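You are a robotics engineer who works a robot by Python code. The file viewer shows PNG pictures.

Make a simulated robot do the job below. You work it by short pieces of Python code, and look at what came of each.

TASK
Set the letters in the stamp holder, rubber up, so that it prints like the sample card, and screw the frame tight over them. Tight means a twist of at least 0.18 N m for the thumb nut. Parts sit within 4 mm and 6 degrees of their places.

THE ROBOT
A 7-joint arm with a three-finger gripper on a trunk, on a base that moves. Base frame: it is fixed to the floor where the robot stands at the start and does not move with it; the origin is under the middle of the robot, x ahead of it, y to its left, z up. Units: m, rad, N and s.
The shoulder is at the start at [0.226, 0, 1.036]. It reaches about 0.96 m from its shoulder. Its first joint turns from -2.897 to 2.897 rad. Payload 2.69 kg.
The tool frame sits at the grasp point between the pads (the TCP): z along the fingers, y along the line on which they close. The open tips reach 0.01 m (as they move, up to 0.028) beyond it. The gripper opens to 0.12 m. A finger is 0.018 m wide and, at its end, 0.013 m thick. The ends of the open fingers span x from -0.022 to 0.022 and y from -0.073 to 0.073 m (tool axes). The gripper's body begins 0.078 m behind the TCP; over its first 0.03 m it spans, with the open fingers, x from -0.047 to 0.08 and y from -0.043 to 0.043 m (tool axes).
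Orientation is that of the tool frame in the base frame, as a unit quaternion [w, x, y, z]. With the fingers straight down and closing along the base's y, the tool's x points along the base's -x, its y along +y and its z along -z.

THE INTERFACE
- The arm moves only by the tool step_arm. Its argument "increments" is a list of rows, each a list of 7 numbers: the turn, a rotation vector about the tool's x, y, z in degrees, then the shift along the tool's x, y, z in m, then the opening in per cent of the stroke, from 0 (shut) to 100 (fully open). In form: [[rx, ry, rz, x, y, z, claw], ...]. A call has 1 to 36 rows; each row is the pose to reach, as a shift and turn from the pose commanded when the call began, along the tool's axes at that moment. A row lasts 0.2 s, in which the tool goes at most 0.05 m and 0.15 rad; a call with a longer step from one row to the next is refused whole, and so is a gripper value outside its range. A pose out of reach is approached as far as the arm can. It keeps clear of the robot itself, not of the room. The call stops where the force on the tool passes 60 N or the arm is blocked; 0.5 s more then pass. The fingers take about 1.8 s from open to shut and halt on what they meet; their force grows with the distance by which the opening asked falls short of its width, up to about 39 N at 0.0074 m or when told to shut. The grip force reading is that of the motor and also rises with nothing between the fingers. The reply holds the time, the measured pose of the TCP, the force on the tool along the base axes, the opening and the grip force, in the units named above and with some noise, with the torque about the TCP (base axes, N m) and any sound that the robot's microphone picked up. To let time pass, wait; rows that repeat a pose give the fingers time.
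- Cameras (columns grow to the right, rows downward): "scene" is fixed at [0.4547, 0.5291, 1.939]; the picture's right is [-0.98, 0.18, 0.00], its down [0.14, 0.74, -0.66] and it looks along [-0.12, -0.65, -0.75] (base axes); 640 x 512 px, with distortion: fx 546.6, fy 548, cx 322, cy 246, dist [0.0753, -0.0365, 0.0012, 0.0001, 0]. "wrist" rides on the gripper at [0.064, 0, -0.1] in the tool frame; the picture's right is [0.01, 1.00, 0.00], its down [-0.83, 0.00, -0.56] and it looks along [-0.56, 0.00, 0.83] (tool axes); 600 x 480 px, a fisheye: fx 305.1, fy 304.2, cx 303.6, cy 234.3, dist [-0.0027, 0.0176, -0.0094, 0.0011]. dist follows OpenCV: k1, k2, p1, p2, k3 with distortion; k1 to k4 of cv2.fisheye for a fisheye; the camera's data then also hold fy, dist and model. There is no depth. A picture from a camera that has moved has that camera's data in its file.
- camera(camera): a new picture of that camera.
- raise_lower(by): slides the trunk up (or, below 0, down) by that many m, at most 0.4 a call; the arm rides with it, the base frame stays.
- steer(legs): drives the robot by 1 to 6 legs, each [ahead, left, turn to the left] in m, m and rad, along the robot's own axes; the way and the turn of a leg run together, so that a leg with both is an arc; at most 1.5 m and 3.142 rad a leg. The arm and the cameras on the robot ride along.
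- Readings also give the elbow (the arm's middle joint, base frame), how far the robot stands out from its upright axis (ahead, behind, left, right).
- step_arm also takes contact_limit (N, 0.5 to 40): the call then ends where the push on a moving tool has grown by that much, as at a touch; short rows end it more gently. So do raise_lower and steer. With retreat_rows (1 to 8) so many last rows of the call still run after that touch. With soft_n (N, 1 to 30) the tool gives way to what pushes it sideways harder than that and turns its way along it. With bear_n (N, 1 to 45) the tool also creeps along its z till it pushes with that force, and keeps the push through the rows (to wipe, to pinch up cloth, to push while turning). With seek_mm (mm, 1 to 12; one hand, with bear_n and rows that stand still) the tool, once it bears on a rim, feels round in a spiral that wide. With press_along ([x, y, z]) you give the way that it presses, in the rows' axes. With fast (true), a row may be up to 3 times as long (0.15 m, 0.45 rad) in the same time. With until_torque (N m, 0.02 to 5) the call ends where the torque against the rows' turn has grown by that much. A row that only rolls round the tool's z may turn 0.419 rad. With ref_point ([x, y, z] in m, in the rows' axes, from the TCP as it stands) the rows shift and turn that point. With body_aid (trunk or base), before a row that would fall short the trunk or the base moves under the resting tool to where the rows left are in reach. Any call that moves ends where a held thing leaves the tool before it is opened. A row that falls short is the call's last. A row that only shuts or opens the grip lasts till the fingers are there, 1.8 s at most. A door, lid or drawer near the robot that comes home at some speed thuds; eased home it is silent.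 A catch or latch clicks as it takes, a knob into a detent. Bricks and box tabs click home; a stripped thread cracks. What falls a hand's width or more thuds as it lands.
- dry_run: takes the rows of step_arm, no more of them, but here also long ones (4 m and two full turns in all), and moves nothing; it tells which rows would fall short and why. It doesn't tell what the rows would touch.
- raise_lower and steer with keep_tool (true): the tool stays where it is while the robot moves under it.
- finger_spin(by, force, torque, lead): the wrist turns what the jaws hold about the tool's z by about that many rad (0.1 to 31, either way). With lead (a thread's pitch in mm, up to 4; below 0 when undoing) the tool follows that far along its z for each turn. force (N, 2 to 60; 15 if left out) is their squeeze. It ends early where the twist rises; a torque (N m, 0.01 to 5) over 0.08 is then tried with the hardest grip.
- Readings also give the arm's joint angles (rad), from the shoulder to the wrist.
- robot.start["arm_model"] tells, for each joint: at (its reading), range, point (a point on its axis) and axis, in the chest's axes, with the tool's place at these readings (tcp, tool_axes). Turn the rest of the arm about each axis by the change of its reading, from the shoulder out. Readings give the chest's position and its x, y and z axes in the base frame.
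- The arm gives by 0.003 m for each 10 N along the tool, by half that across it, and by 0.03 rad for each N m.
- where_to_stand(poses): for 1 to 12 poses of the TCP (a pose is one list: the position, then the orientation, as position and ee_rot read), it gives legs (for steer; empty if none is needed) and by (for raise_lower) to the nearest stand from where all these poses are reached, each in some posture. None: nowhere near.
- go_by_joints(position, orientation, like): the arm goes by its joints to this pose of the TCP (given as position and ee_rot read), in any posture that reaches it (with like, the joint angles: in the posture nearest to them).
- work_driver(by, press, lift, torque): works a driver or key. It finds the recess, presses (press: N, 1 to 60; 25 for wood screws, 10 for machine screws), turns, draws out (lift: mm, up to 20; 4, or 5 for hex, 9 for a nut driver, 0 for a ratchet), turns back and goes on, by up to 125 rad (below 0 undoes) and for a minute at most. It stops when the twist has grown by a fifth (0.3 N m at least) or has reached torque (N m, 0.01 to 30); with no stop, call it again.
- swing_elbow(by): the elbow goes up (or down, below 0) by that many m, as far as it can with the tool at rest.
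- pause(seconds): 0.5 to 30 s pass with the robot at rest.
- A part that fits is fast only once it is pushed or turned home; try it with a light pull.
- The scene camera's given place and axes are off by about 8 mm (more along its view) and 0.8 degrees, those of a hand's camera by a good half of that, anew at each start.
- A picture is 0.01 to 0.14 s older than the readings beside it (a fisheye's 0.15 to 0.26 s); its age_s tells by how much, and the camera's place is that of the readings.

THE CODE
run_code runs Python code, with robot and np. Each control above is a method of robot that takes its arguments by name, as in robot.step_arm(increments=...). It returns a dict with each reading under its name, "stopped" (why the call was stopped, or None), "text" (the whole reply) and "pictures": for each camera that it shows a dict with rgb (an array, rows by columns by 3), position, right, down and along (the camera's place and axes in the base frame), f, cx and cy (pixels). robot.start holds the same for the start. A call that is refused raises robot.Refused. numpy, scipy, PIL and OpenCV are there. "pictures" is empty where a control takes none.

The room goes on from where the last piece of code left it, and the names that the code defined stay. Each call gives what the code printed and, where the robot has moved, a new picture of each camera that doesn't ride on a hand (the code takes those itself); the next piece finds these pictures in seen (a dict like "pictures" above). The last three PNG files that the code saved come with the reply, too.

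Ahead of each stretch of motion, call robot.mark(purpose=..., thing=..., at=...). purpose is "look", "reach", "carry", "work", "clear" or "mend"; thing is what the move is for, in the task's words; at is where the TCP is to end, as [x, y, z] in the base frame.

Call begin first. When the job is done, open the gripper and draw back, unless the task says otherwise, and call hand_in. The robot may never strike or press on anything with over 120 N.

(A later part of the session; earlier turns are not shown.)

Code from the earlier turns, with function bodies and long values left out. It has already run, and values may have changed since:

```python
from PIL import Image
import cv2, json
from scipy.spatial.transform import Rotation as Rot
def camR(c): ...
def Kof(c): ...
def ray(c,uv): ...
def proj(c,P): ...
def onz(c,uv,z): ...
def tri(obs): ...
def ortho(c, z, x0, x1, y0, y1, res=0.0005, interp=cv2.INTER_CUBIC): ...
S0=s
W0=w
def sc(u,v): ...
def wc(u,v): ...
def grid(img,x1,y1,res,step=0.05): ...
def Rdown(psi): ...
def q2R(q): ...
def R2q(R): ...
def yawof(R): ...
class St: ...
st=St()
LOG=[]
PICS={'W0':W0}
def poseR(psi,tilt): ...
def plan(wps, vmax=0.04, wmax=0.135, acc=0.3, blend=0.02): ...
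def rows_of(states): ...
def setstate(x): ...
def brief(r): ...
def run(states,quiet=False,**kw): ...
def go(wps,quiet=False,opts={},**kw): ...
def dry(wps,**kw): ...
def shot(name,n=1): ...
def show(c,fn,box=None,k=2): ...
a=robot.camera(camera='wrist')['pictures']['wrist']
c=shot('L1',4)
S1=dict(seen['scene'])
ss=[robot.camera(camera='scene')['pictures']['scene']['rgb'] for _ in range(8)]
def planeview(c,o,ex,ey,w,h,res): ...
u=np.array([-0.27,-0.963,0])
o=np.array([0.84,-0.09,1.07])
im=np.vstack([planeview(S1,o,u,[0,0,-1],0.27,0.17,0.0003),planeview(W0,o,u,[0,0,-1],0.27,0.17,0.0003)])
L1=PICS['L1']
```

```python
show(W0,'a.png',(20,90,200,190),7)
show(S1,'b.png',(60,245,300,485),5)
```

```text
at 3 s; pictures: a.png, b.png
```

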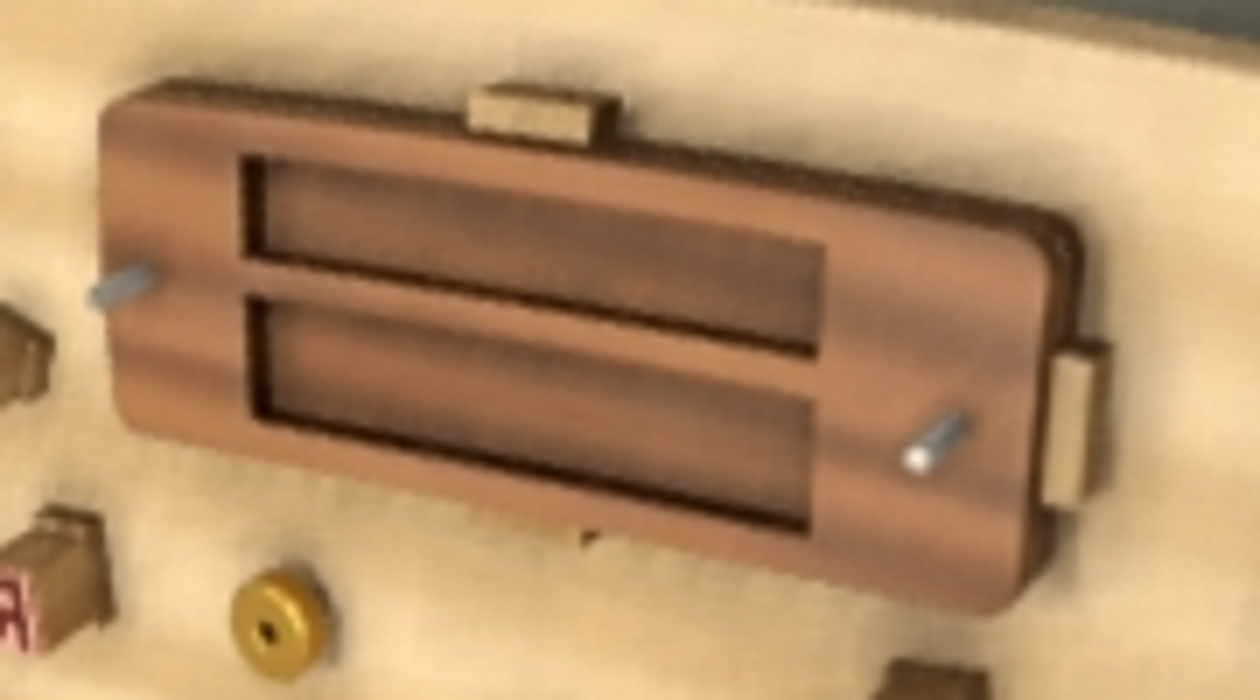

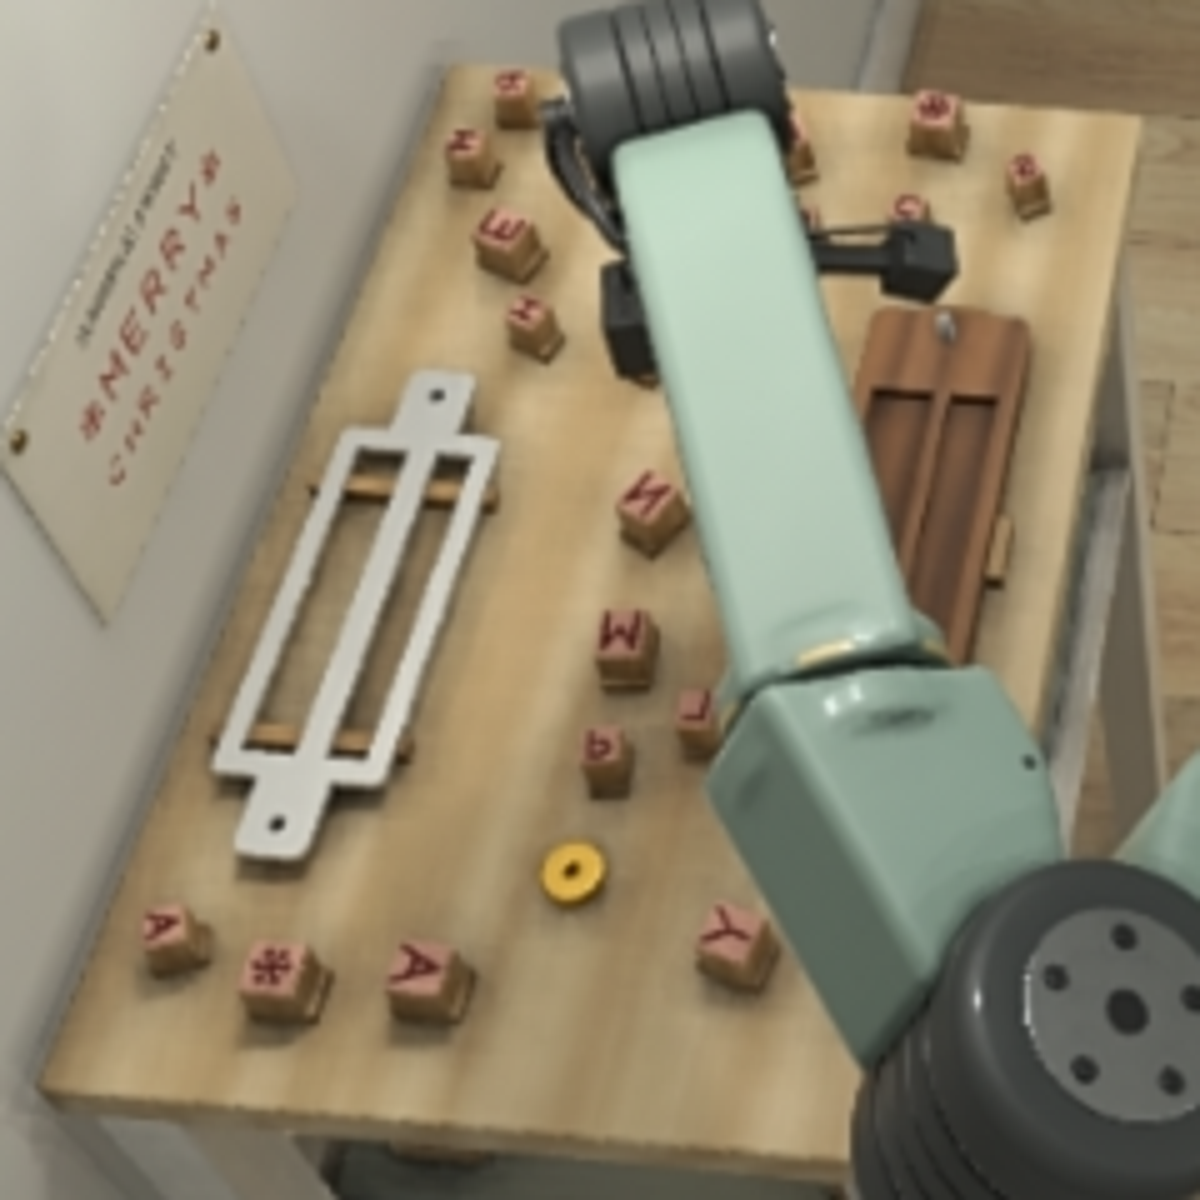

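```python
def zc(box,k): return lambda u,v:(box[0]+(u+.5)/k-.5,box[1]+(v+.5)/k-.5)
l=zc((100,0),3.5); l2=zc((200,180),5); w0=zc((20,90),7); s1=zc((60,245),5)
pts={'sRn':[(L1,l(277,96)),(W0,w0(238,152)),(S1,s1(999,397))],
'sLn':[(L1,l(1041,294)),(W0,w0(826,243))],
'sLf':[(L1,l(1000,400)),(W0,w0(818,358))],
'sRf':[(L1,l(257,211)),(W0,w0(241,258)),(S1,s1(950,394))],
'bRn':[(L1,l(249,250)),(W0,w0(244,293)),(S1,s1(936,393))],
'bLn':[(L1,l(985,436)),(W0,w0(814,400))],
'bLf':[(L1,l(934,563)),(W0,w0(809,537))],
'bRf':[(L1,l(228,388)),(W0,w0(252,420)),(S1,s1(873,389))],
'studR':[(L1,l(68,235)),(W0,w0(100,295)),(S1,s1(943,316))],
'studL':[(L1,l(1153,510)),(W0,w0(917,460))],
'nutR':[(L1,l(189,616)),(W0,w0(267,631))],
'nutL':[(L1,l2(1105,413)),(W0,wc(385,451)),(S1,s1(572,869))],
'holeL':[(L1,l2(812,820)),(W0,wc(369,572)),(S1,s1(277,824))],
'holeR':[(L1,wc(357,615)),(W0,wc(161,512)),(S1,s1(437,395))],
'N':[(L1,l2(189,308)),(W0,wc(187,423)),(S1,s1(643,490))],
'M':[(L1,l2(612,373)),(S1,s1(622,629))],
'cornerNL':[(L1,wc(1140,265)),(W0,wc(581,236))],
}
P3={}
for n,o in pts.items():
    P3[n],e=tri(o); print(n,np.round(P3[n],4),e, np.round(tri(o[:2])[0],4))
for a,b in [('sRn','sLn'),('sRf','sLf'),('bRn','bLn'),('bRf','bLf'),('sRn','sRf'),('sLn','sLf'),('bRn','bRf'),('bLn','bLf'),('sRf','bRn'),('sLf','bLn'),('studR','studL'),('holeL','holeR')]:
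    print(a,b,np.round(np.linalg.norm(P3[a]-P3[b])*1e3,1))
print((proj(S1,[L1['position'],[0.5516,-0.1108,0.96],[0.5516,-0.1108,1.06],[0.5516,-0.1108,1.195]])-[60,245])*5)
```

```text
sRn [ 0.4645 -0.1908  0.8625] [array([-1.6,  1. ]), array([-0.4,  1.6]), array([1.2, 0.7])] [ 0.4631 -0.1906  0.8609]
sLn [ 0.5035 -0.0503  0.8604] [array([-0.1, -0.9]), array([0.1, 0.5])] [ 0.5035 -0.0503  0.8604]
sLf [ 0.5249 -0.0565  0.8605] [array([-0. , -0.9]), array([0.1, 0.5])] [ 0.5249 -0.0565  0.8605]
sRf [ 0.4864 -0.1969  0.8621] [array([-2. ,  1.4]), array([-0.1,  1.6]), array([1.4, 0.7])] [ 0.4849 -0.1957  0.862 ]
bRn [ 0.4935 -0.1999  0.8605] [array([-1.9,  1. ]), array([-0.1,  1.2]), array([1. , 0.7])] [ 0.4924 -0.1984  0.8609]
bLn [ 0.5325 -0.0589  0.8609] [array([-0. , -0.5]), array([0. , 0.3])] [ 0.5325 -0.0589  0.8609]
bLf [ 0.5594 -0.0666  0.8608] [array([ 0. , -0.4]), array([0. , 0.2])] [ 0.5594 -0.0666  0.8608]
bRf [ 0.5217 -0.2097  0.8576] [array([-2.4,  1.8]), array([0.3, 1.1]), array([1.3, 0.6])] [ 0.5195 -0.2061  0.8609]
studR [ 0.4848 -0.2348  0.8705] [array([-2.8,  2.7]), array([0.1, 1.2]), array([1.5, 0.8])] [ 0.483  -0.2306  0.8736]
studL [ 0.5403 -0.0294  0.8783] [array([ 0. , -0.2]), array([0. , 0.1])] [ 0.5403 -0.0294  0.8783]
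nutR [ 0.5699 -0.227   0.8563] [array([ 0. , -1.1]), array([0. , 0.5])] [ 0.5699 -0.227   0.8563]
nutL [ 0.66   -0.0031  0.8525] [array([-1.9,  1.4]), array([-0.1,  1.6]), array([1.8, 0.8])] [ 0.657  -0.0021  0.8535]
holeL [ 0.7788 -0.0441  0.8551] [array([-1.9,  0.6]), array([-0.3,  1.5]), array([1.4, 1.4])] [ 0.7748 -0.0423  0.8564]
holeR [ 0.7223 -0.2468  0.8539] [array([-2.6,  0.2]), array([0.4, 1. ]), array([0.7, 1. ])] [ 0.715  -0.2397  0.8599]
N [ 0.6269 -0.1662  0.8649] [array([-4. ,  0.4]), array([-1. ,  2.1]), array([1.3, 2.3])] [ 0.6238 -0.162   0.8664]
M [ 0.6364 -0.0975  0.8722] [array([-2.4,  3.2]), array([1.1, 0.9])] [ 0.6364 -0.0975  0.8722]
cornerNL [0.5155 0.1402 0.8393] [array([ 0.2, -3.1]), array([0.2, 2.5])] [0.5155 0.1402 0.8393]
sRn sLn 145.9
sRf sLf 145.7
bRn bLn 146.3
bRf bLf 148.1
sRn sRf 22.7
sLn sLf 22.3
bRn bRf 30.0
bLn bLf 28.0
sRf bRn 7.9
sLf bLn 7.9
studR studL 213.0
holeL holeR 210.4
[[922.64139117 296.74683022]
 [794.99782331 462.30526069]
 [759.07372622 323.06053457]
 [701.32240362 101.19050071]]
at 3 s; pictures: none, as the robot has not moved
```

```python
def onplane(c,uv,p0,n):
    d=ray(c,uv); t=((np.array(p0)-c['position'])@np.array(n))/(d@np.array(n))
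    return c['position']+d*t[:,None]
print(onplane(S1,[s1(603,268),s1(603,325),s1(615,375),s1(655,375),s1(543,120),s1(560,20),s1(770,20),s1(920,297),s1(957,265)],[0,-0.111,0],[0,1,0])-[0.5516,-0.1108,0.96])
print(onplane(S0,[sc(648,625),sc(650,700),sc(668,742),sc(705,740),sc(735,810),sc(875,785),sc(598,490)],[0,0.157,0],[0,1,0])-[0.5,0.157,1.105])
show(S0,'a.png',(180,300,300,490),6)
Image.fromarray(grid(ortho(L1,0.868,0.40,0.87,-0.45,0.12,0.00045),0.87,0.12,0.00045)).save('b.png')
Image.fromarray(grid(ortho(W0,0.868,0.40,0.87,-0.45,0.12,0.00045),0.87,0.12,0.00045)).save('c.png')
```

```text
[[ 5.04041201e-02 -2.00000000e-04  1.50224448e-01]
 [ 5.69682193e-02 -2.00000000e-04  1.15350168e-01]
 [ 5.86569010e-02 -2.00000000e-04  8.20910272e-02]
 [ 4.41377909e-02 -2.00000000e-04  7.79395278e-02]
 [ 5.41368781e-02 -2.00000000e-04  2.37954077e-01]
 [ 3.84883725e-02 -2.00000000e-04  2.87223583e-01]
 [-2.86609440e-02 -2.00000000e-04  2.72926982e-01]
 [-6.15564175e-02 -2.00000000e-04  1.01964826e-01]
 [-7.76050791e-02 -2.00000000e-04  1.18883348e-01]]
[[ 4.88929843e-02  2.77555756e-17  1.56241189e-01]
 [ 5.65215329e-02  2.77555756e-17  1.03677320e-01]
 [ 5.54740429e-02  2.77555756e-17  6.94396671e-02]
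 [ 4.27195454e-02  2.77555756e-17  6.56528780e-02]
 [ 4.00292232e-02  2.77555756e-17  2.81371964e-03]
 [-1.40287590e-02  2.77555756e-17  1.62891571e-03]
 [ 5.00546342e-02  2.77555756e-17  2.43476361e-01]]
at 3 s; pictures: a.png, b.png, c.png
```

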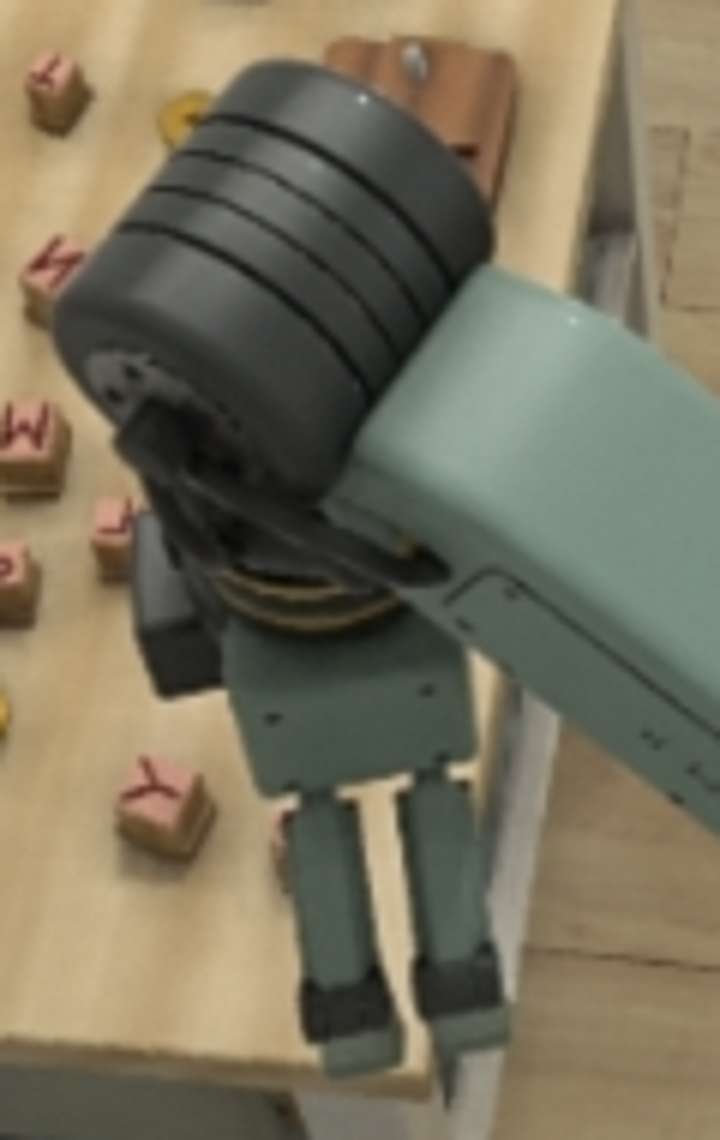

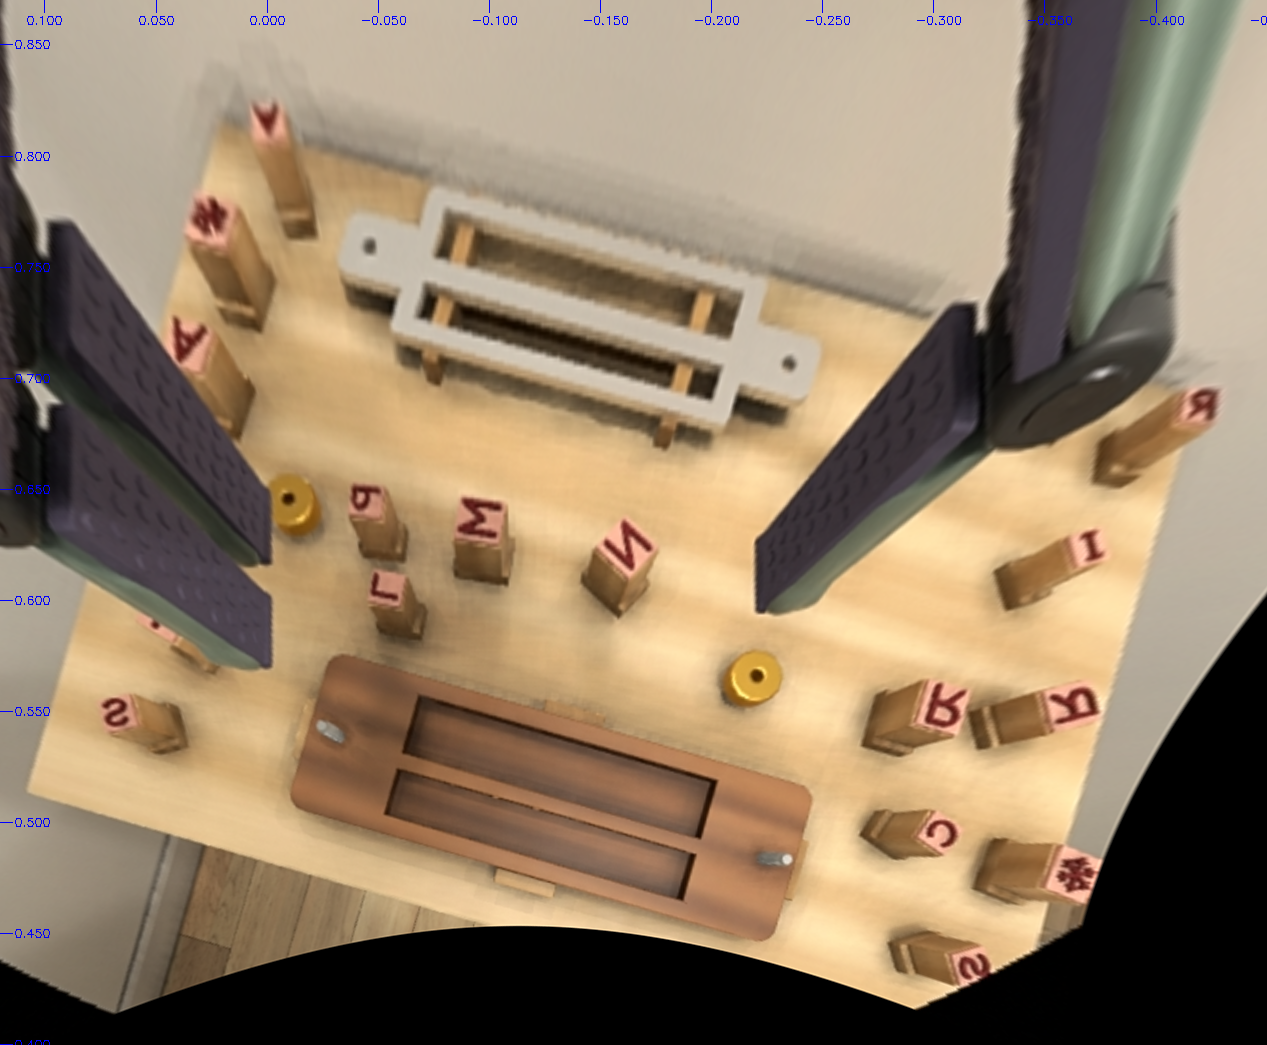

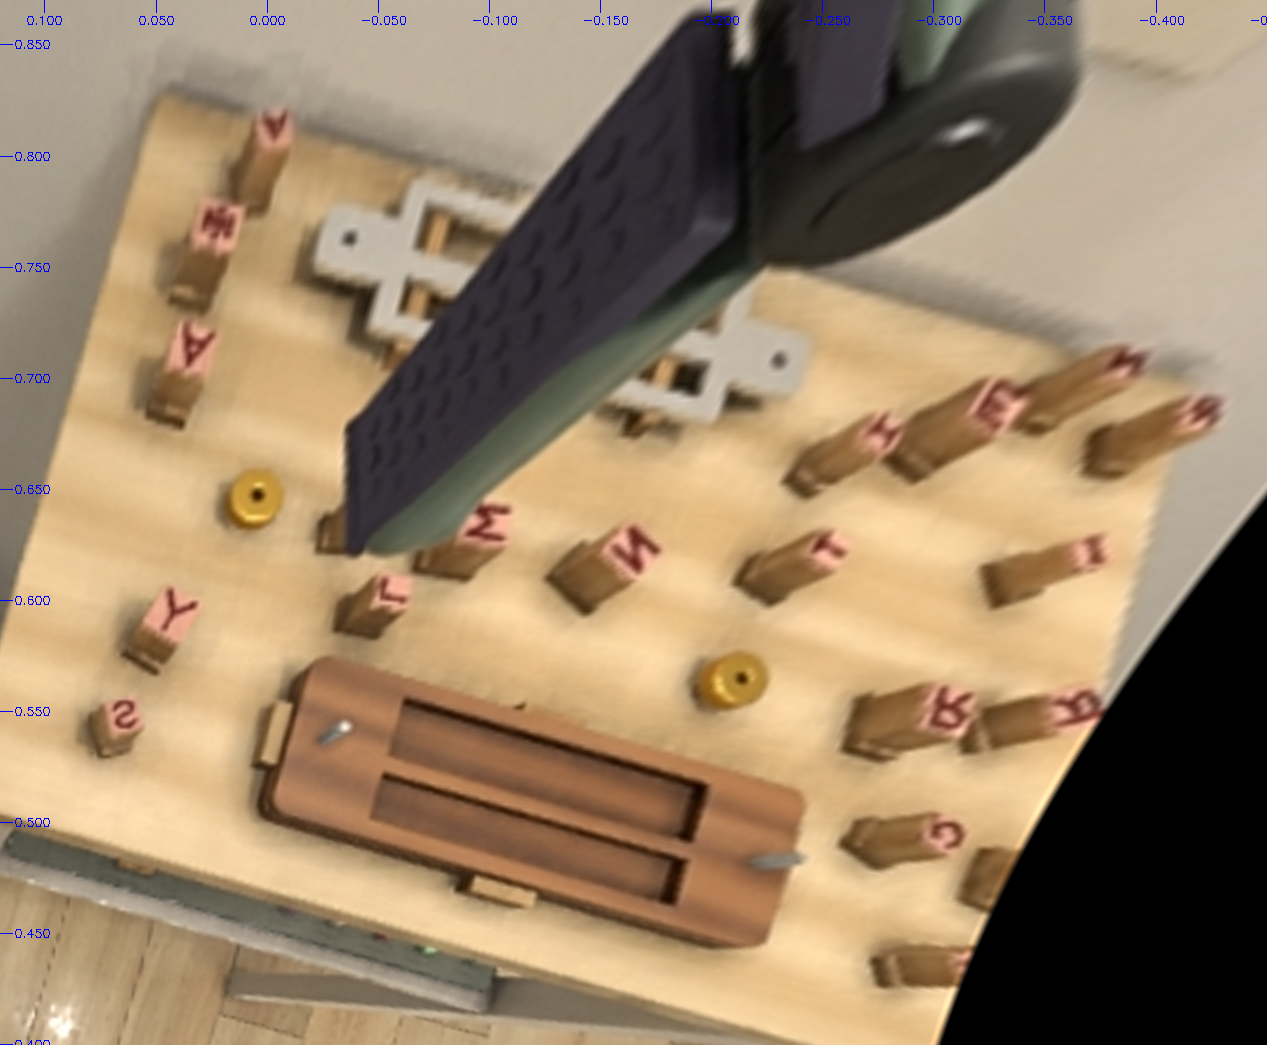

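```python
wp=[dict(p=[0.70,-0.02,0.955],psi=52,g=40),dict(p=[0.772,0.024,0.925],psi=75,g=32)]
dry(wp)
robot.mark(purpose='reach',thing='big snowflake letter (left)',at=[0.772,0.024,0.884])
r=go(wp)
c=shot('h_starL',4)
show(c,'a.png')
show(c,'b.png',(200,100,400,280),6)
```

```text
14 rows every row is in reach
t 6.2 pos [0.7726, 0.0226, 0.9262] err mm [ 0.6 -1.4  1.2] yaw 74.9 z [-0.004 -0.005] F [0.5, -0.8, -0.7] T [-0.01, -0.02, 0.04] w 0.0385 gf 0.1 stop None
   q [-0.846, 1.885, 1.567, 1.557, 1.253, 1.58, 1.122] elbow [0.4794, 0.2335, 1.1493] trunk [-0.613, 0.0]
   extra {"joints allow a turn about the tool's z of": [1.92, -4.189]}
at 6 s; pictures: scene, a.png, b.png
```

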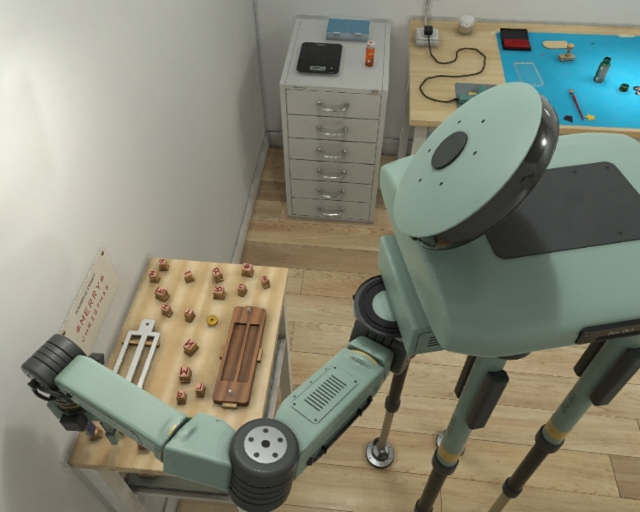

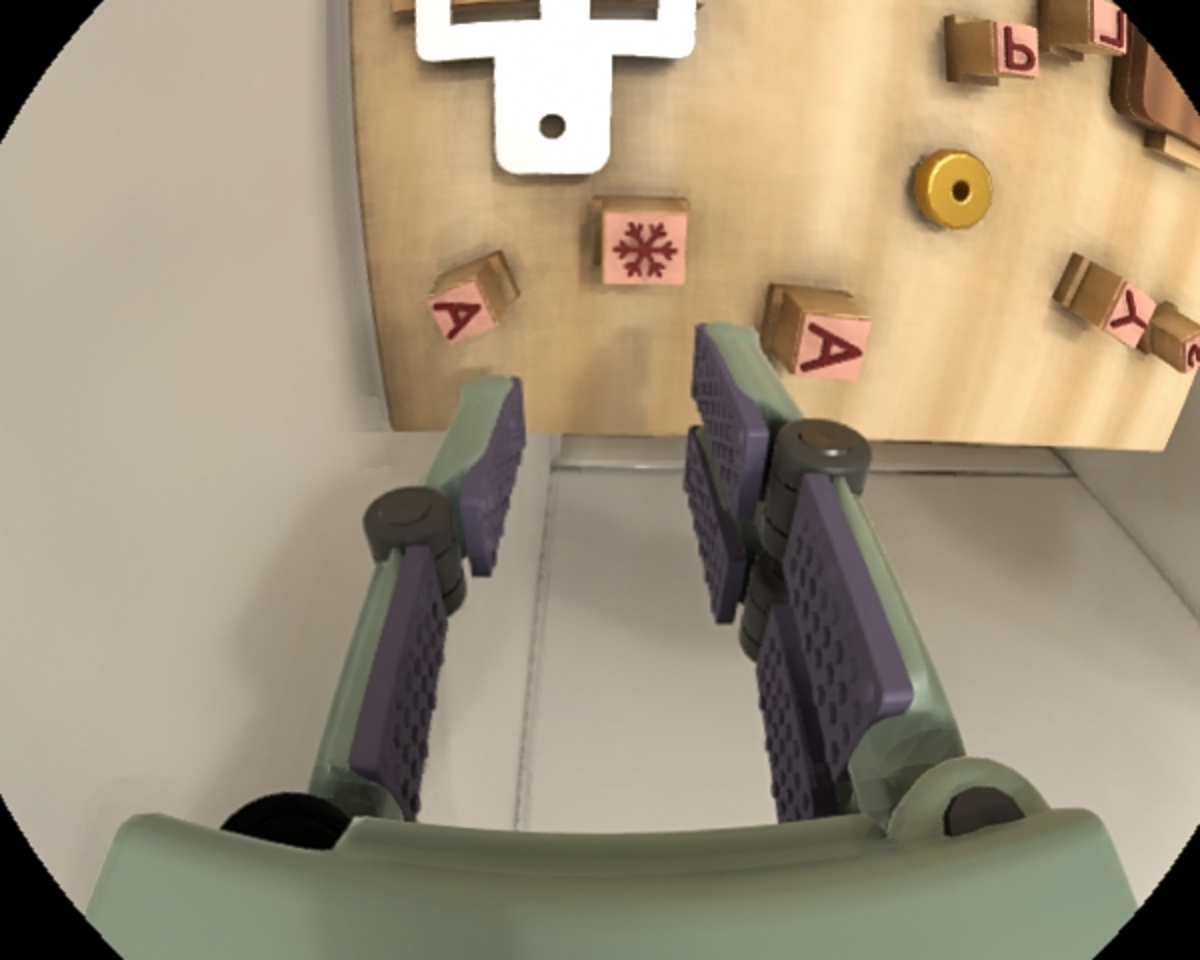

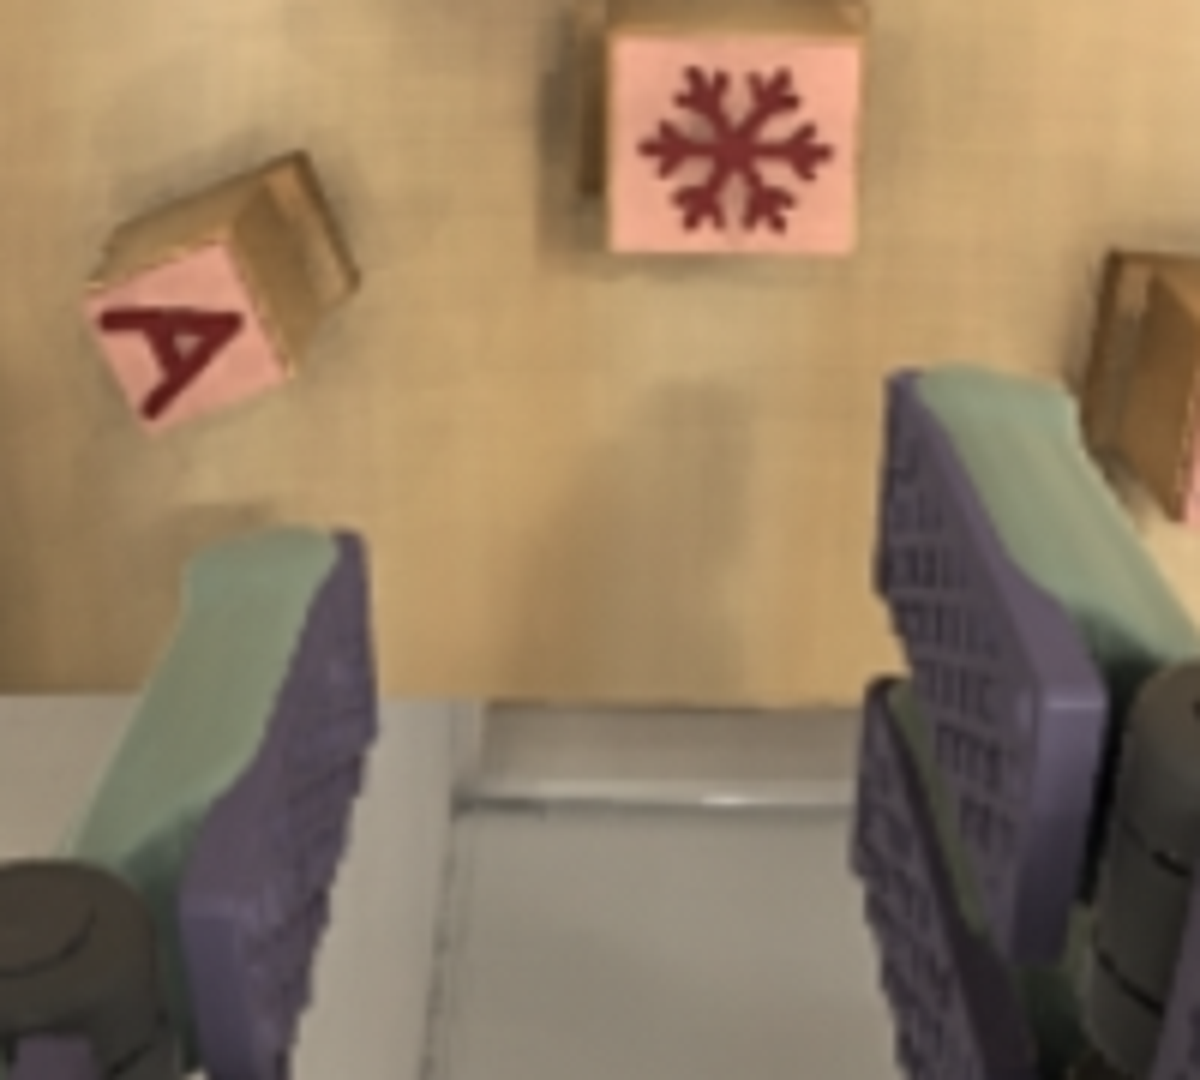

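```python
c=PICS['h_starL']; print({k:v for k,v in c.items() if k not in('rgb','read')})
ims=[grid(ortho(k,0.868,0.62,0.87,-0.10,0.10,0.0005),0.87,0.10,0.0005) for k in (c,L1,W0,S1,seen['scene'])]
Image.fromarray(np.vstack([np.hstack(ims[:3]),np.hstack(ims[3:]+[ims[0]*0])])).save('a.png')
show(seen['scene'],'b.png',(20,330,200,490),6)
```

```text
{'position': array([ 0.7569, -0.038 ,  1.0275]), 'right': array([-0.9664,  0.2568,  0.0021]), 'down': array([0.2148, 0.804 , 0.5545]), 'along': array([ 0.1407,  0.5363, -0.8322]), 'f': 305.1, 'cx': 303.6, 'cy': 234.3, 'fy': 304.2, 'dist': array([-0.0027,  0.0176, -0.0094,  0.0011]), 'model': 'fisheye', 'age_s': 0.209, 'cmd': (array([0.772, 0.024, 0.925]), 75.0, array([0., 0., 0.]), 32.0)}
at 6 s; pictures: a.png, b.png
```

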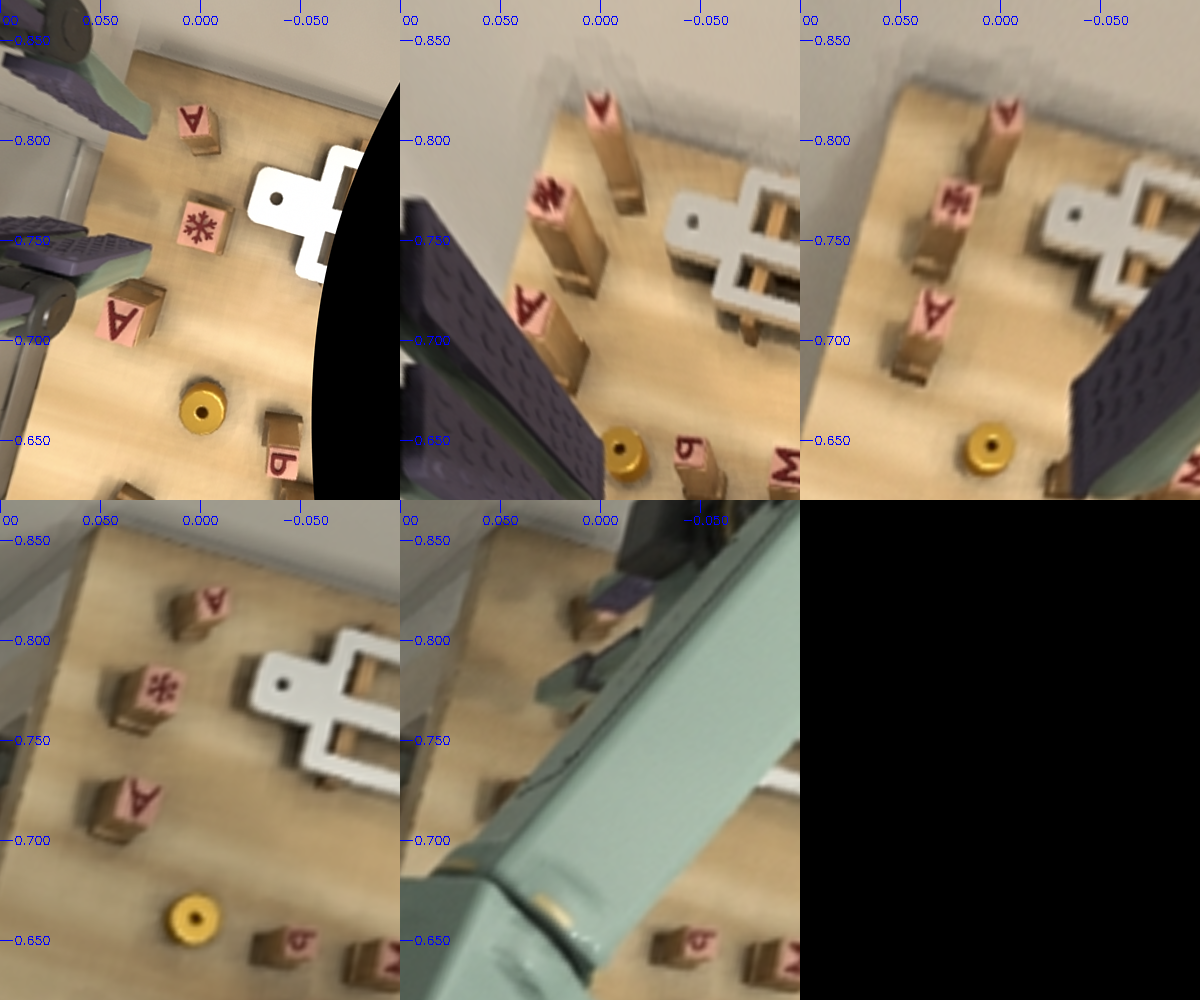

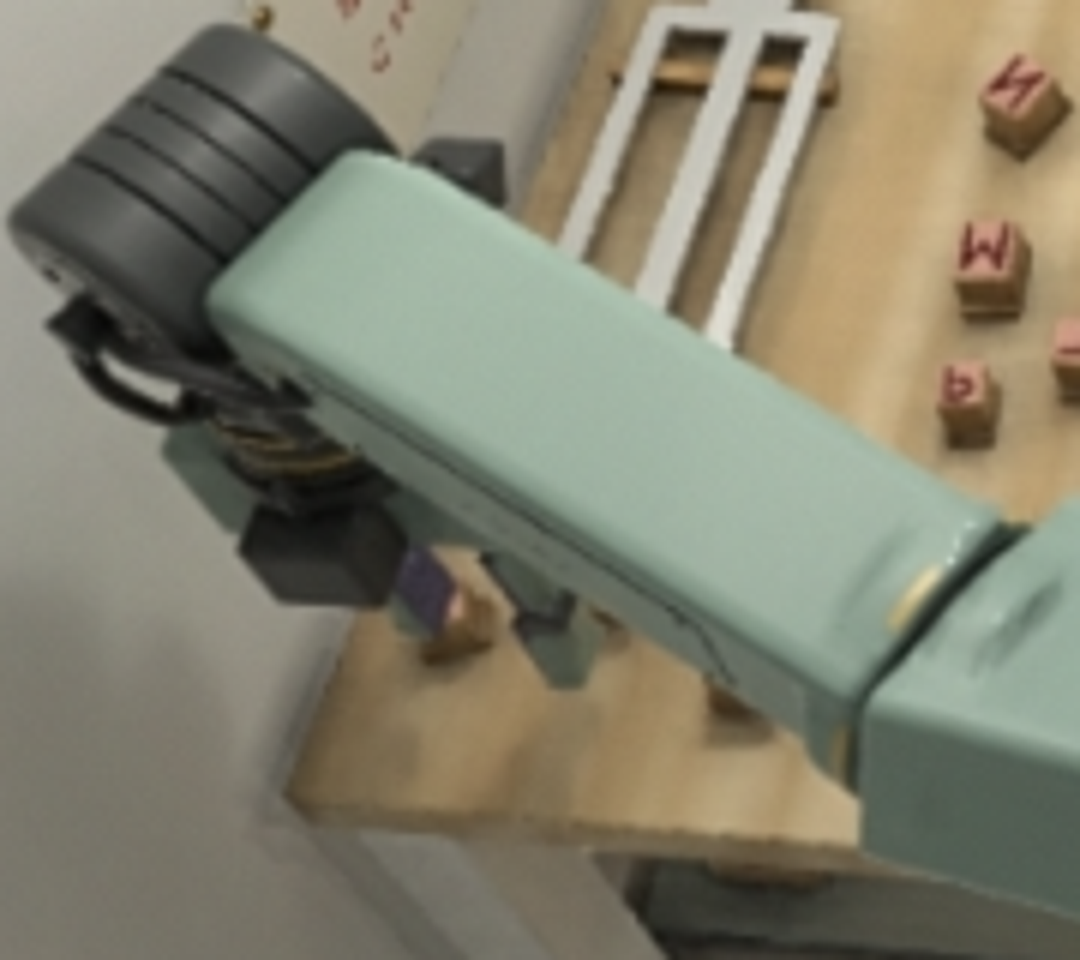

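```python
from scipy.optimize import least_squares
from scipy import ndimage as ndi
HE=np.zeros(6)   # correction in camera frame: t(3), r(3)
def corr(c,he=None,extra=None):
    he=HE if he is None else he
    if c['model']!='fisheye': return c
    R=camR(c); U,_,Vt=np.linalg.svd(R); R=U@Vt
    p=c['position']+R@he[:3]; R=R@Rot.from_rotvec(he[3:]).as_matrix()
    if extra is not None:
        p=p+extra[:3]; R=Rot.from_rotvec(extra[3:]).as_matrix()@R
    d=dict(c); d.update(position=p,right=R[:,0],down=R[:,1],along=R[:,2]); return d
def sample(img,uv):
    return np.stack([ndi.map_coordinates(img[...,k].astype(np.float32),[uv[...,1],uv[...,0]],order=1,mode='nearest') for k in range(3)],-1)
def patch(c,p,half=0.016,res=0.0002,ang=0.):
    # ortho patch round p; picture up = heading ang
    a=np.arange(half,-half-1e-9,-res); A,B=np.meshgrid(a,a,indexing='ij')
    ca,sa=np.cos(np.radians(ang)),np.sin(np.radians(ang))
    P=np.stack([p[0]+A*ca-B*sa,p[1]+A*sa+B*ca,np.full_like(A,p[2])],-1)
    uv=proj(c,P).astype(np.float32)
    return cv2.remap(c['rgb'],uv[...,0],uv[...,1],cv2.INTER_CUBIC),P
def glyph(c,p,rad=0.013):
    p=np.array(p,float)
    for _ in range(4):
        im,P=patch(c,p,0.018); f=im.astype(float)
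        red=(f[...,0]-f[...,1])/(f[...,0]+f[...,1]+1)
        w=np.clip((red-0.25)/0.2,0,1)*(np.linalg.norm(P-p,axis=-1)<rad)*(f[...,2]>0.72*f[...,1])
        if w.sum()<20: return None
        p=(P*w[...,None]).sum((0,1))/w.sum()
    return p
def darkspot(c,p,rad=0.006):
    p=np.array(p,float)
    for _ in range(5):
        im,P=patch(c,p,0.01); g=im.astype(float).mean(-1); m=np.linalg.norm(P-p,axis=-1)<rad
        lo,hi=np.percentile(g[m],3),np.percentile(g[m],80)
        w=np.clip(((lo+hi)/2+0.2*(hi-lo)-g)/(0.4*(hi-lo)),0,1)*m
        p=(P*w[...,None]).sum((0,1))/w.sum()
    return p
H1=PICS['h_starL']
OBS=[]  # (pic name, feature, uv)
def addobs(pn,fn,uv): OBS.append((pn,fn,np.array(uv,float)))
guess={'a':(0.812,0.0),'A':(0.714,0.036),'p':(0.645,-0.044),'l':(0.605,-0.054),'M':(0.636,-0.096),'N':(0.624,-0.163),'Y':(0.596,0.042),'s1':(0.549,0.066),'R1':(0.553,-0.305),'c':(0.495,-0.304),'i':(0.623,-0.371),'r':(0.687,-0.42)}
vis={'W0':'a A l N Y s1 R1 c i r','L1':'a p l M N s1 R1 c i r','h_starL':'a A p Y'}
tiles=[]
for pn,fs in vis.items():
    for f in fs.split():
        p=glyph(PICS[pn],[*guess[f],0.868],0.014 if f.isupper() or f=='R1' else 0.011)
        addobs(pn,f,proj(PICS[pn],p)); tiles.append(patch(PICS[pn],p)[0]); print(pn,f,np.round(p,4))
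for pn,f,uv,z in [('W0','holeL',wc(369,572),.856),('W0','holeR',wc(161,512),.856),('L1','holeL',l2(812,820),.856),('L1','holeR',wc(357,615),.856),('h_starL','holeL',wc(552,126),.856),('W0','nutL',wc(385,451),.853),('L1','nutL',l2(1105,413),.853),('h_starL','nutL',wc(960,191),.853),('W0','nutR',w0(267,631),.853),('L1','nutR',l(189,616),.853)]:
    p=darkspot(PICS[pn],onz(PICS[pn],uv,z)[0]); addobs(pn,f,proj(PICS[pn],p)); tiles.append(patch(PICS[pn],p)[0]); print(pn,f,np.round(p,4))
for n in ['sRn','sLn','sLf','sRf','bRn','bLn','bLf','bRf','studR','studL']:
    addobs('L1',n,pts[n][0][1]); addobs('W0',n,pts[n][1][1])
def tile(ts,n=7):
    ts=list(ts)
    while len(ts)%n: ts.append(ts[0]*0)
    return np.vstack([np.hstack(ts[i:i+n]) for i in range(0,len(ts),n)])
Image.fromarray(tile(tiles)).save('a.png')
```

```text
W0 a [ 0.8132 -0.0038  0.868 ]
W0 A [0.7145 0.0326 0.868 ]
W0 l [ 0.6031 -0.0541  0.868 ]
W0 N [ 0.6223 -0.1649  0.868 ]
W0 Y [0.5957 0.0413 0.868 ]
W0 s1 [0.5482 0.0642 0.868 ]
W0 R1 [ 0.5508 -0.3057  0.868 ]
Traceback (most recent call last):
  File "code12", line 48, in <module>
    addobs(pn,f,proj(PICS[pn],p)); tiles.append(patch(PICS[pn],p)[0]); print(pn,f,np.round(p,4))
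                ~~~~^^^^^^^^^^^^
  File "code2", line 22, in proj
    P=np.array(P,float); sh=P.shape[:-1]; P=P.reshape(-1,3)
                                            ~~~~~~~~~^^^^^^
ValueError: cannot reshape array of size 1 into shape (3)
at 6 s; pictures: none, as the robot has not moved
```

```python
OBS=[];tiles=[]
vis={'W0':'a A l N Y s1 R1','L1':'a p l M N s1 R1','h_starL':'a A p Y'}
for pn,fs in vis.items():
    for f in fs.split():
        p=glyph(PICS[pn],[*guess[f],0.868],0.014 if f.isupper() or f=='R1' else 0.011)
        if p is None: print('miss',pn,f); continue
        addobs(pn,f,proj(PICS[pn],p)); tiles.append(patch(PICS[pn],p)[0]); print(pn,f,np.round(p,4))
for pn,f,uv,z in [('W0','holeL',wc(369,572),.856),('W0','holeR',wc(161,512),.856),('L1','holeL',l2(812,820),.856),('L1','holeR',wc(357,615),.856),('h_starL','holeL',wc(552,126),.856),('W0','nutL',wc(385,451),.853),('L1','nutL',l2(1105,413),.853),('h_starL','nutL',wc(960,191),.853),('W0','nutR',w0(267,631),.853),('L1','nutR',l(189,616),.853)]:
    p=darkspot(PICS[pn],onz(PICS[pn],uv,z)[0]); addobs(pn,f,proj(PICS[pn],p)); tiles.append(patch(PICS[pn],p)[0]); print(pn,f,np.round(p,4))
for n in ['sRn','sLn','sLf','sRf','bRn','bLn','bLf','bRf','studR','studL']:
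    addobs('L1',n,pts[n][0][1]); addobs('W0',n,pts[n][1][1])
def tile(ts,n=7):
    ts=list(ts)
    while len(ts)%n: ts.append(ts[0]*0)
    return np.vstack([np.hstack(ts[i:i+n]) for i in range(0,len(ts),n)])
Image.fromarray(tile(tiles)).save('a.png')
def zgroup(f):
    if f in('sRn','sLn','sLf','sRf','bRn','bLn','bLf','bRf'): return 'holder'
    for g in('hole','nut','stud'):
        if f.startswith(g): return g
    return 'glyph'
def BA(OBS,sp=0.0004,sr=0.001,verbose=True):
    from collections import Counter
    cnt=Counter(f for _,f,_ in OBS); O=[o for o in OBS if cnt[o[1]]>=2]
    fs=sorted({f for _,f,_ in O}); pn=sorted({p for p,_,_ in O}); gs=sorted({zgroup(f) for f in fs})
    z0={'holder':.861,'hole':.856,'nut':.853,'stud':.876,'glyph':.868}
    x0=np.r_[HE,np.zeros(6*len(pn)),[z0[g] for g in gs],np.ravel([np.mean([onz(PICS[p],uv,z0[zgroup(f)])[0,:2] for p,ff,uv in O if ff==f],0) for f in fs])]
    n1=6+6*len(pn); n2=n1+len(gs)
    def pt(x,f): i=fs.index(f); return np.r_[x[n2+2*i:n2+2*i+2],x[n1+gs.index(zgroup(f))]]
    def res(x):
        out=[x[:3]/0.004,x[3:6]/0.007]
        for i,p in enumerate(pn):
            e=x[6+6*i:12+6*i]; out.append(np.r_[e[:3]/sp,e[3:]/sr]); c=corr(PICS[p],x[:6],e)
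            o=[(f,uv) for pp,f,uv in O if pp==p]
            out.append(((proj(c,[pt(x,f) for f,_ in o])-np.array([uv for _,uv in o]))/0.35).ravel())
        return np.concatenate(out)
    s=least_squares(res,x0,loss='soft_l1',f_scale=2.,x_scale=1e-3)
    sd=np.sqrt(np.diag(np.linalg.inv(s.jac.T@s.jac)))
    if verbose:
        print('HE',np.round(s.x[:6]*1e3,2),'sd',np.round(sd[:6]*1e3,2),'rms',np.sqrt(np.mean(s.fun**2)))
        print({g:(round(s.x[n1+i],4),round(sd[n1+i],4)) for i,g in enumerate(gs)})
        for i,p in enumerate(pn): print(p,np.round(s.x[6+6*i:12+6*i]*1e3,2))
    return s.x[:6],{f:pt(s.x,f) for f in fs},s
he,PT,s=BA(OBS)
for k,v in PT.items(): print(k,np.round(v,4))
```

```text
W0 a [ 0.8132 -0.0038  0.868 ]
W0 A [0.7145 0.0326 0.868 ]
W0 l [ 0.6031 -0.0541  0.868 ]
W0 N [ 0.6223 -0.1649  0.868 ]
W0 Y [0.5957 0.0413 0.868 ]
W0 s1 [0.5482 0.0642 0.868 ]
W0 R1 [ 0.5508 -0.3057  0.868 ]
L1 a [0.816 0.    0.868]
L1 p [ 0.6466 -0.0433  0.868 ]
L1 l [ 0.6041 -0.0513  0.868 ]
L1 M [ 0.6369 -0.0938  0.868 ]
L1 N [ 0.6247 -0.1624  0.868 ]
L1 s1 [0.5488 0.0676 0.868 ]
L1 R1 [ 0.5513 -0.3042  0.868 ]
h_starL a [0.8108 0.0037 0.868 ]
h_starL A [0.7099 0.0411 0.868 ]
h_starL p [ 0.6388 -0.0401  0.868 ]
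h_starL Y [0.5896 0.0493 0.868 ]
W0 holeL [ 0.7744 -0.0441  0.856 ]
W0 holeR [ 0.7176 -0.2441  0.856 ]
L1 holeL [ 0.7761 -0.0422  0.856 ]
L1 holeR [ 0.7201 -0.2427  0.856 ]
h_starL holeL [ 0.7719 -0.038   0.856 ]
W0 nutL [ 0.6567 -0.0024  0.853 ]
L1 nutL [ 0.6579 -0.0017  0.853 ]
h_starL nutL [0.6552 0.0026 0.853 ]
W0 nutR [ 0.5706 -0.2299  0.853 ]
L1 nutR [ 0.572  -0.2289  0.853 ]
HE [ 0.69 -3.02 -1.94 -1.88  2.47 -0.77] sd [0.79 2.53 3.57 2.03 2.   2.56] rms 0.45128618508881
{'glyph': (np.float64(0.8718), np.float64(0.0043)), 'holder': (np.float64(0.8609), np.float64(0.0043)), 'hole': (np.float64(0.8587), np.float64(0.0043)), 'nut': (np.float64(0.8541), np.float64(0.0043)), 'stud': (np.float64(0.878), np.float64(0.0043))}
L1 [-0.03  0.11  0.1   0.49  0.23 -0.46]
W0 [ 0.01 -0.09  0.11 -0.39 -0.27  0.56]
h_starL [ 0.01 -0.03 -0.21 -0.02 -0.06 -0.05]
A [0.7091 0.036  0.8718]
N [ 0.6187 -0.1601  0.8718]
R1 [ 0.5471 -0.2988  0.8718]
Y [0.5915 0.044  0.8718]
a [ 8.076e-01 -2.000e-04  8.718e-01]
bLf [ 0.5565 -0.0652  0.8609]
bLn [ 0.5296 -0.0575  0.8609]
bRf [ 0.5169 -0.2048  0.8609]
bRn [ 0.4899 -0.197   0.8609]
holeL [ 0.7699 -0.041   0.8587]
holeR [ 0.714  -0.2394  0.8587]
l [ 0.5987 -0.0508  0.8718]
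nutL [ 6.540e-01 -7.000e-04  8.541e-01]
nutR [ 0.5684 -0.2269  0.8541]
p [ 0.6401 -0.0432  0.8718]
s1 [0.5443 0.0661 0.8718]
sLf [ 0.5221 -0.0551  0.8609]
sLn [ 0.5007 -0.049   0.8609]
sRf [ 0.4824 -0.1947  0.8609]
sRn [ 0.4606 -0.1891  0.8609]
studL [ 0.5373 -0.0279  0.878 ]
studR [ 0.4804 -0.2261  0.878 ]
at 6 s; pictures: a.png
```

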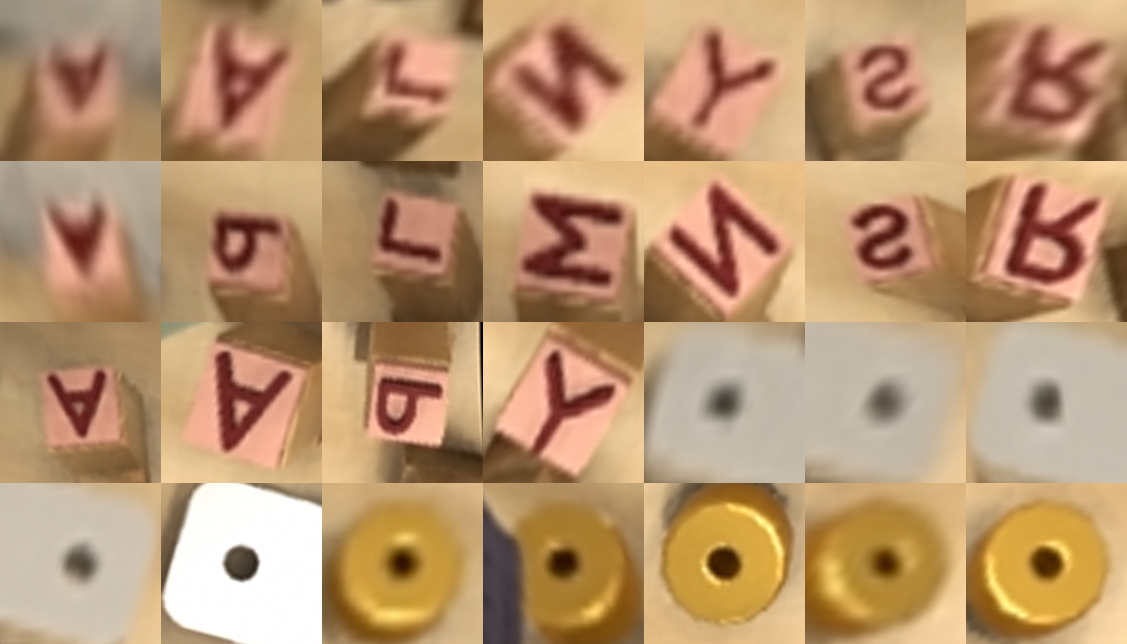

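```python
def crop(c,x,y,w,h,k): return np.array(Image.fromarray(c['rgb']).crop((x,y,x+w,y+h)).resize((w*k,h*k),Image.BICUBIC))
Image.fromarray(np.hstack([crop(L1,125,200,60,80,10),crop(L1,420,175,60,80,10)])).save('a.png')
Image.fromarray(np.hstack([crop(H1,220,170,60,100,10),crop(H1,330,155,60,100,10)])).save('b.png')
cam_t=dict(position=np.array([0.064,0,-0.1]))
def toolcam(c,he=None):
    # camera expressed in the tool frame, using the nominal mount found from the start data
    d=dict(c); d.update(position=CT[0],right=CT[1][:,0],down=CT[1][:,1],along=CT[1][:,2]); return corr(d,he)
for n in PICS:
    c=PICS[n]; rd=c.get('read',robot.start); R=q2R(rd['ee_rot'])
    print(n,R.inv().apply(c['position']-rd['position']).round(4),(R.as_matrix().T@camR(c)).round(4).tolist())
```

```text
W0 [ 0.0639 -0.0015 -0.1009] [[0.0068, -0.8317, -0.5551], [1.0, 0.0051, 0.0046], [-0.001, -0.5551, 0.8317]]
L1 [ 6.320e-02 -1.000e-04 -1.007e-01] [[0.0059, -0.8308, -0.5567], [1.0, 0.0049, 0.0032], [0.0, -0.5567, 0.8308]]
h_starL [ 0.0632 -0.0004 -0.1009] [[0.0041, -0.8289, -0.5594], [0.9999, 0.0034, 0.0023], [-0.0, -0.5595, 0.8289]]
at 6 s; pictures: a.png, b.png
```

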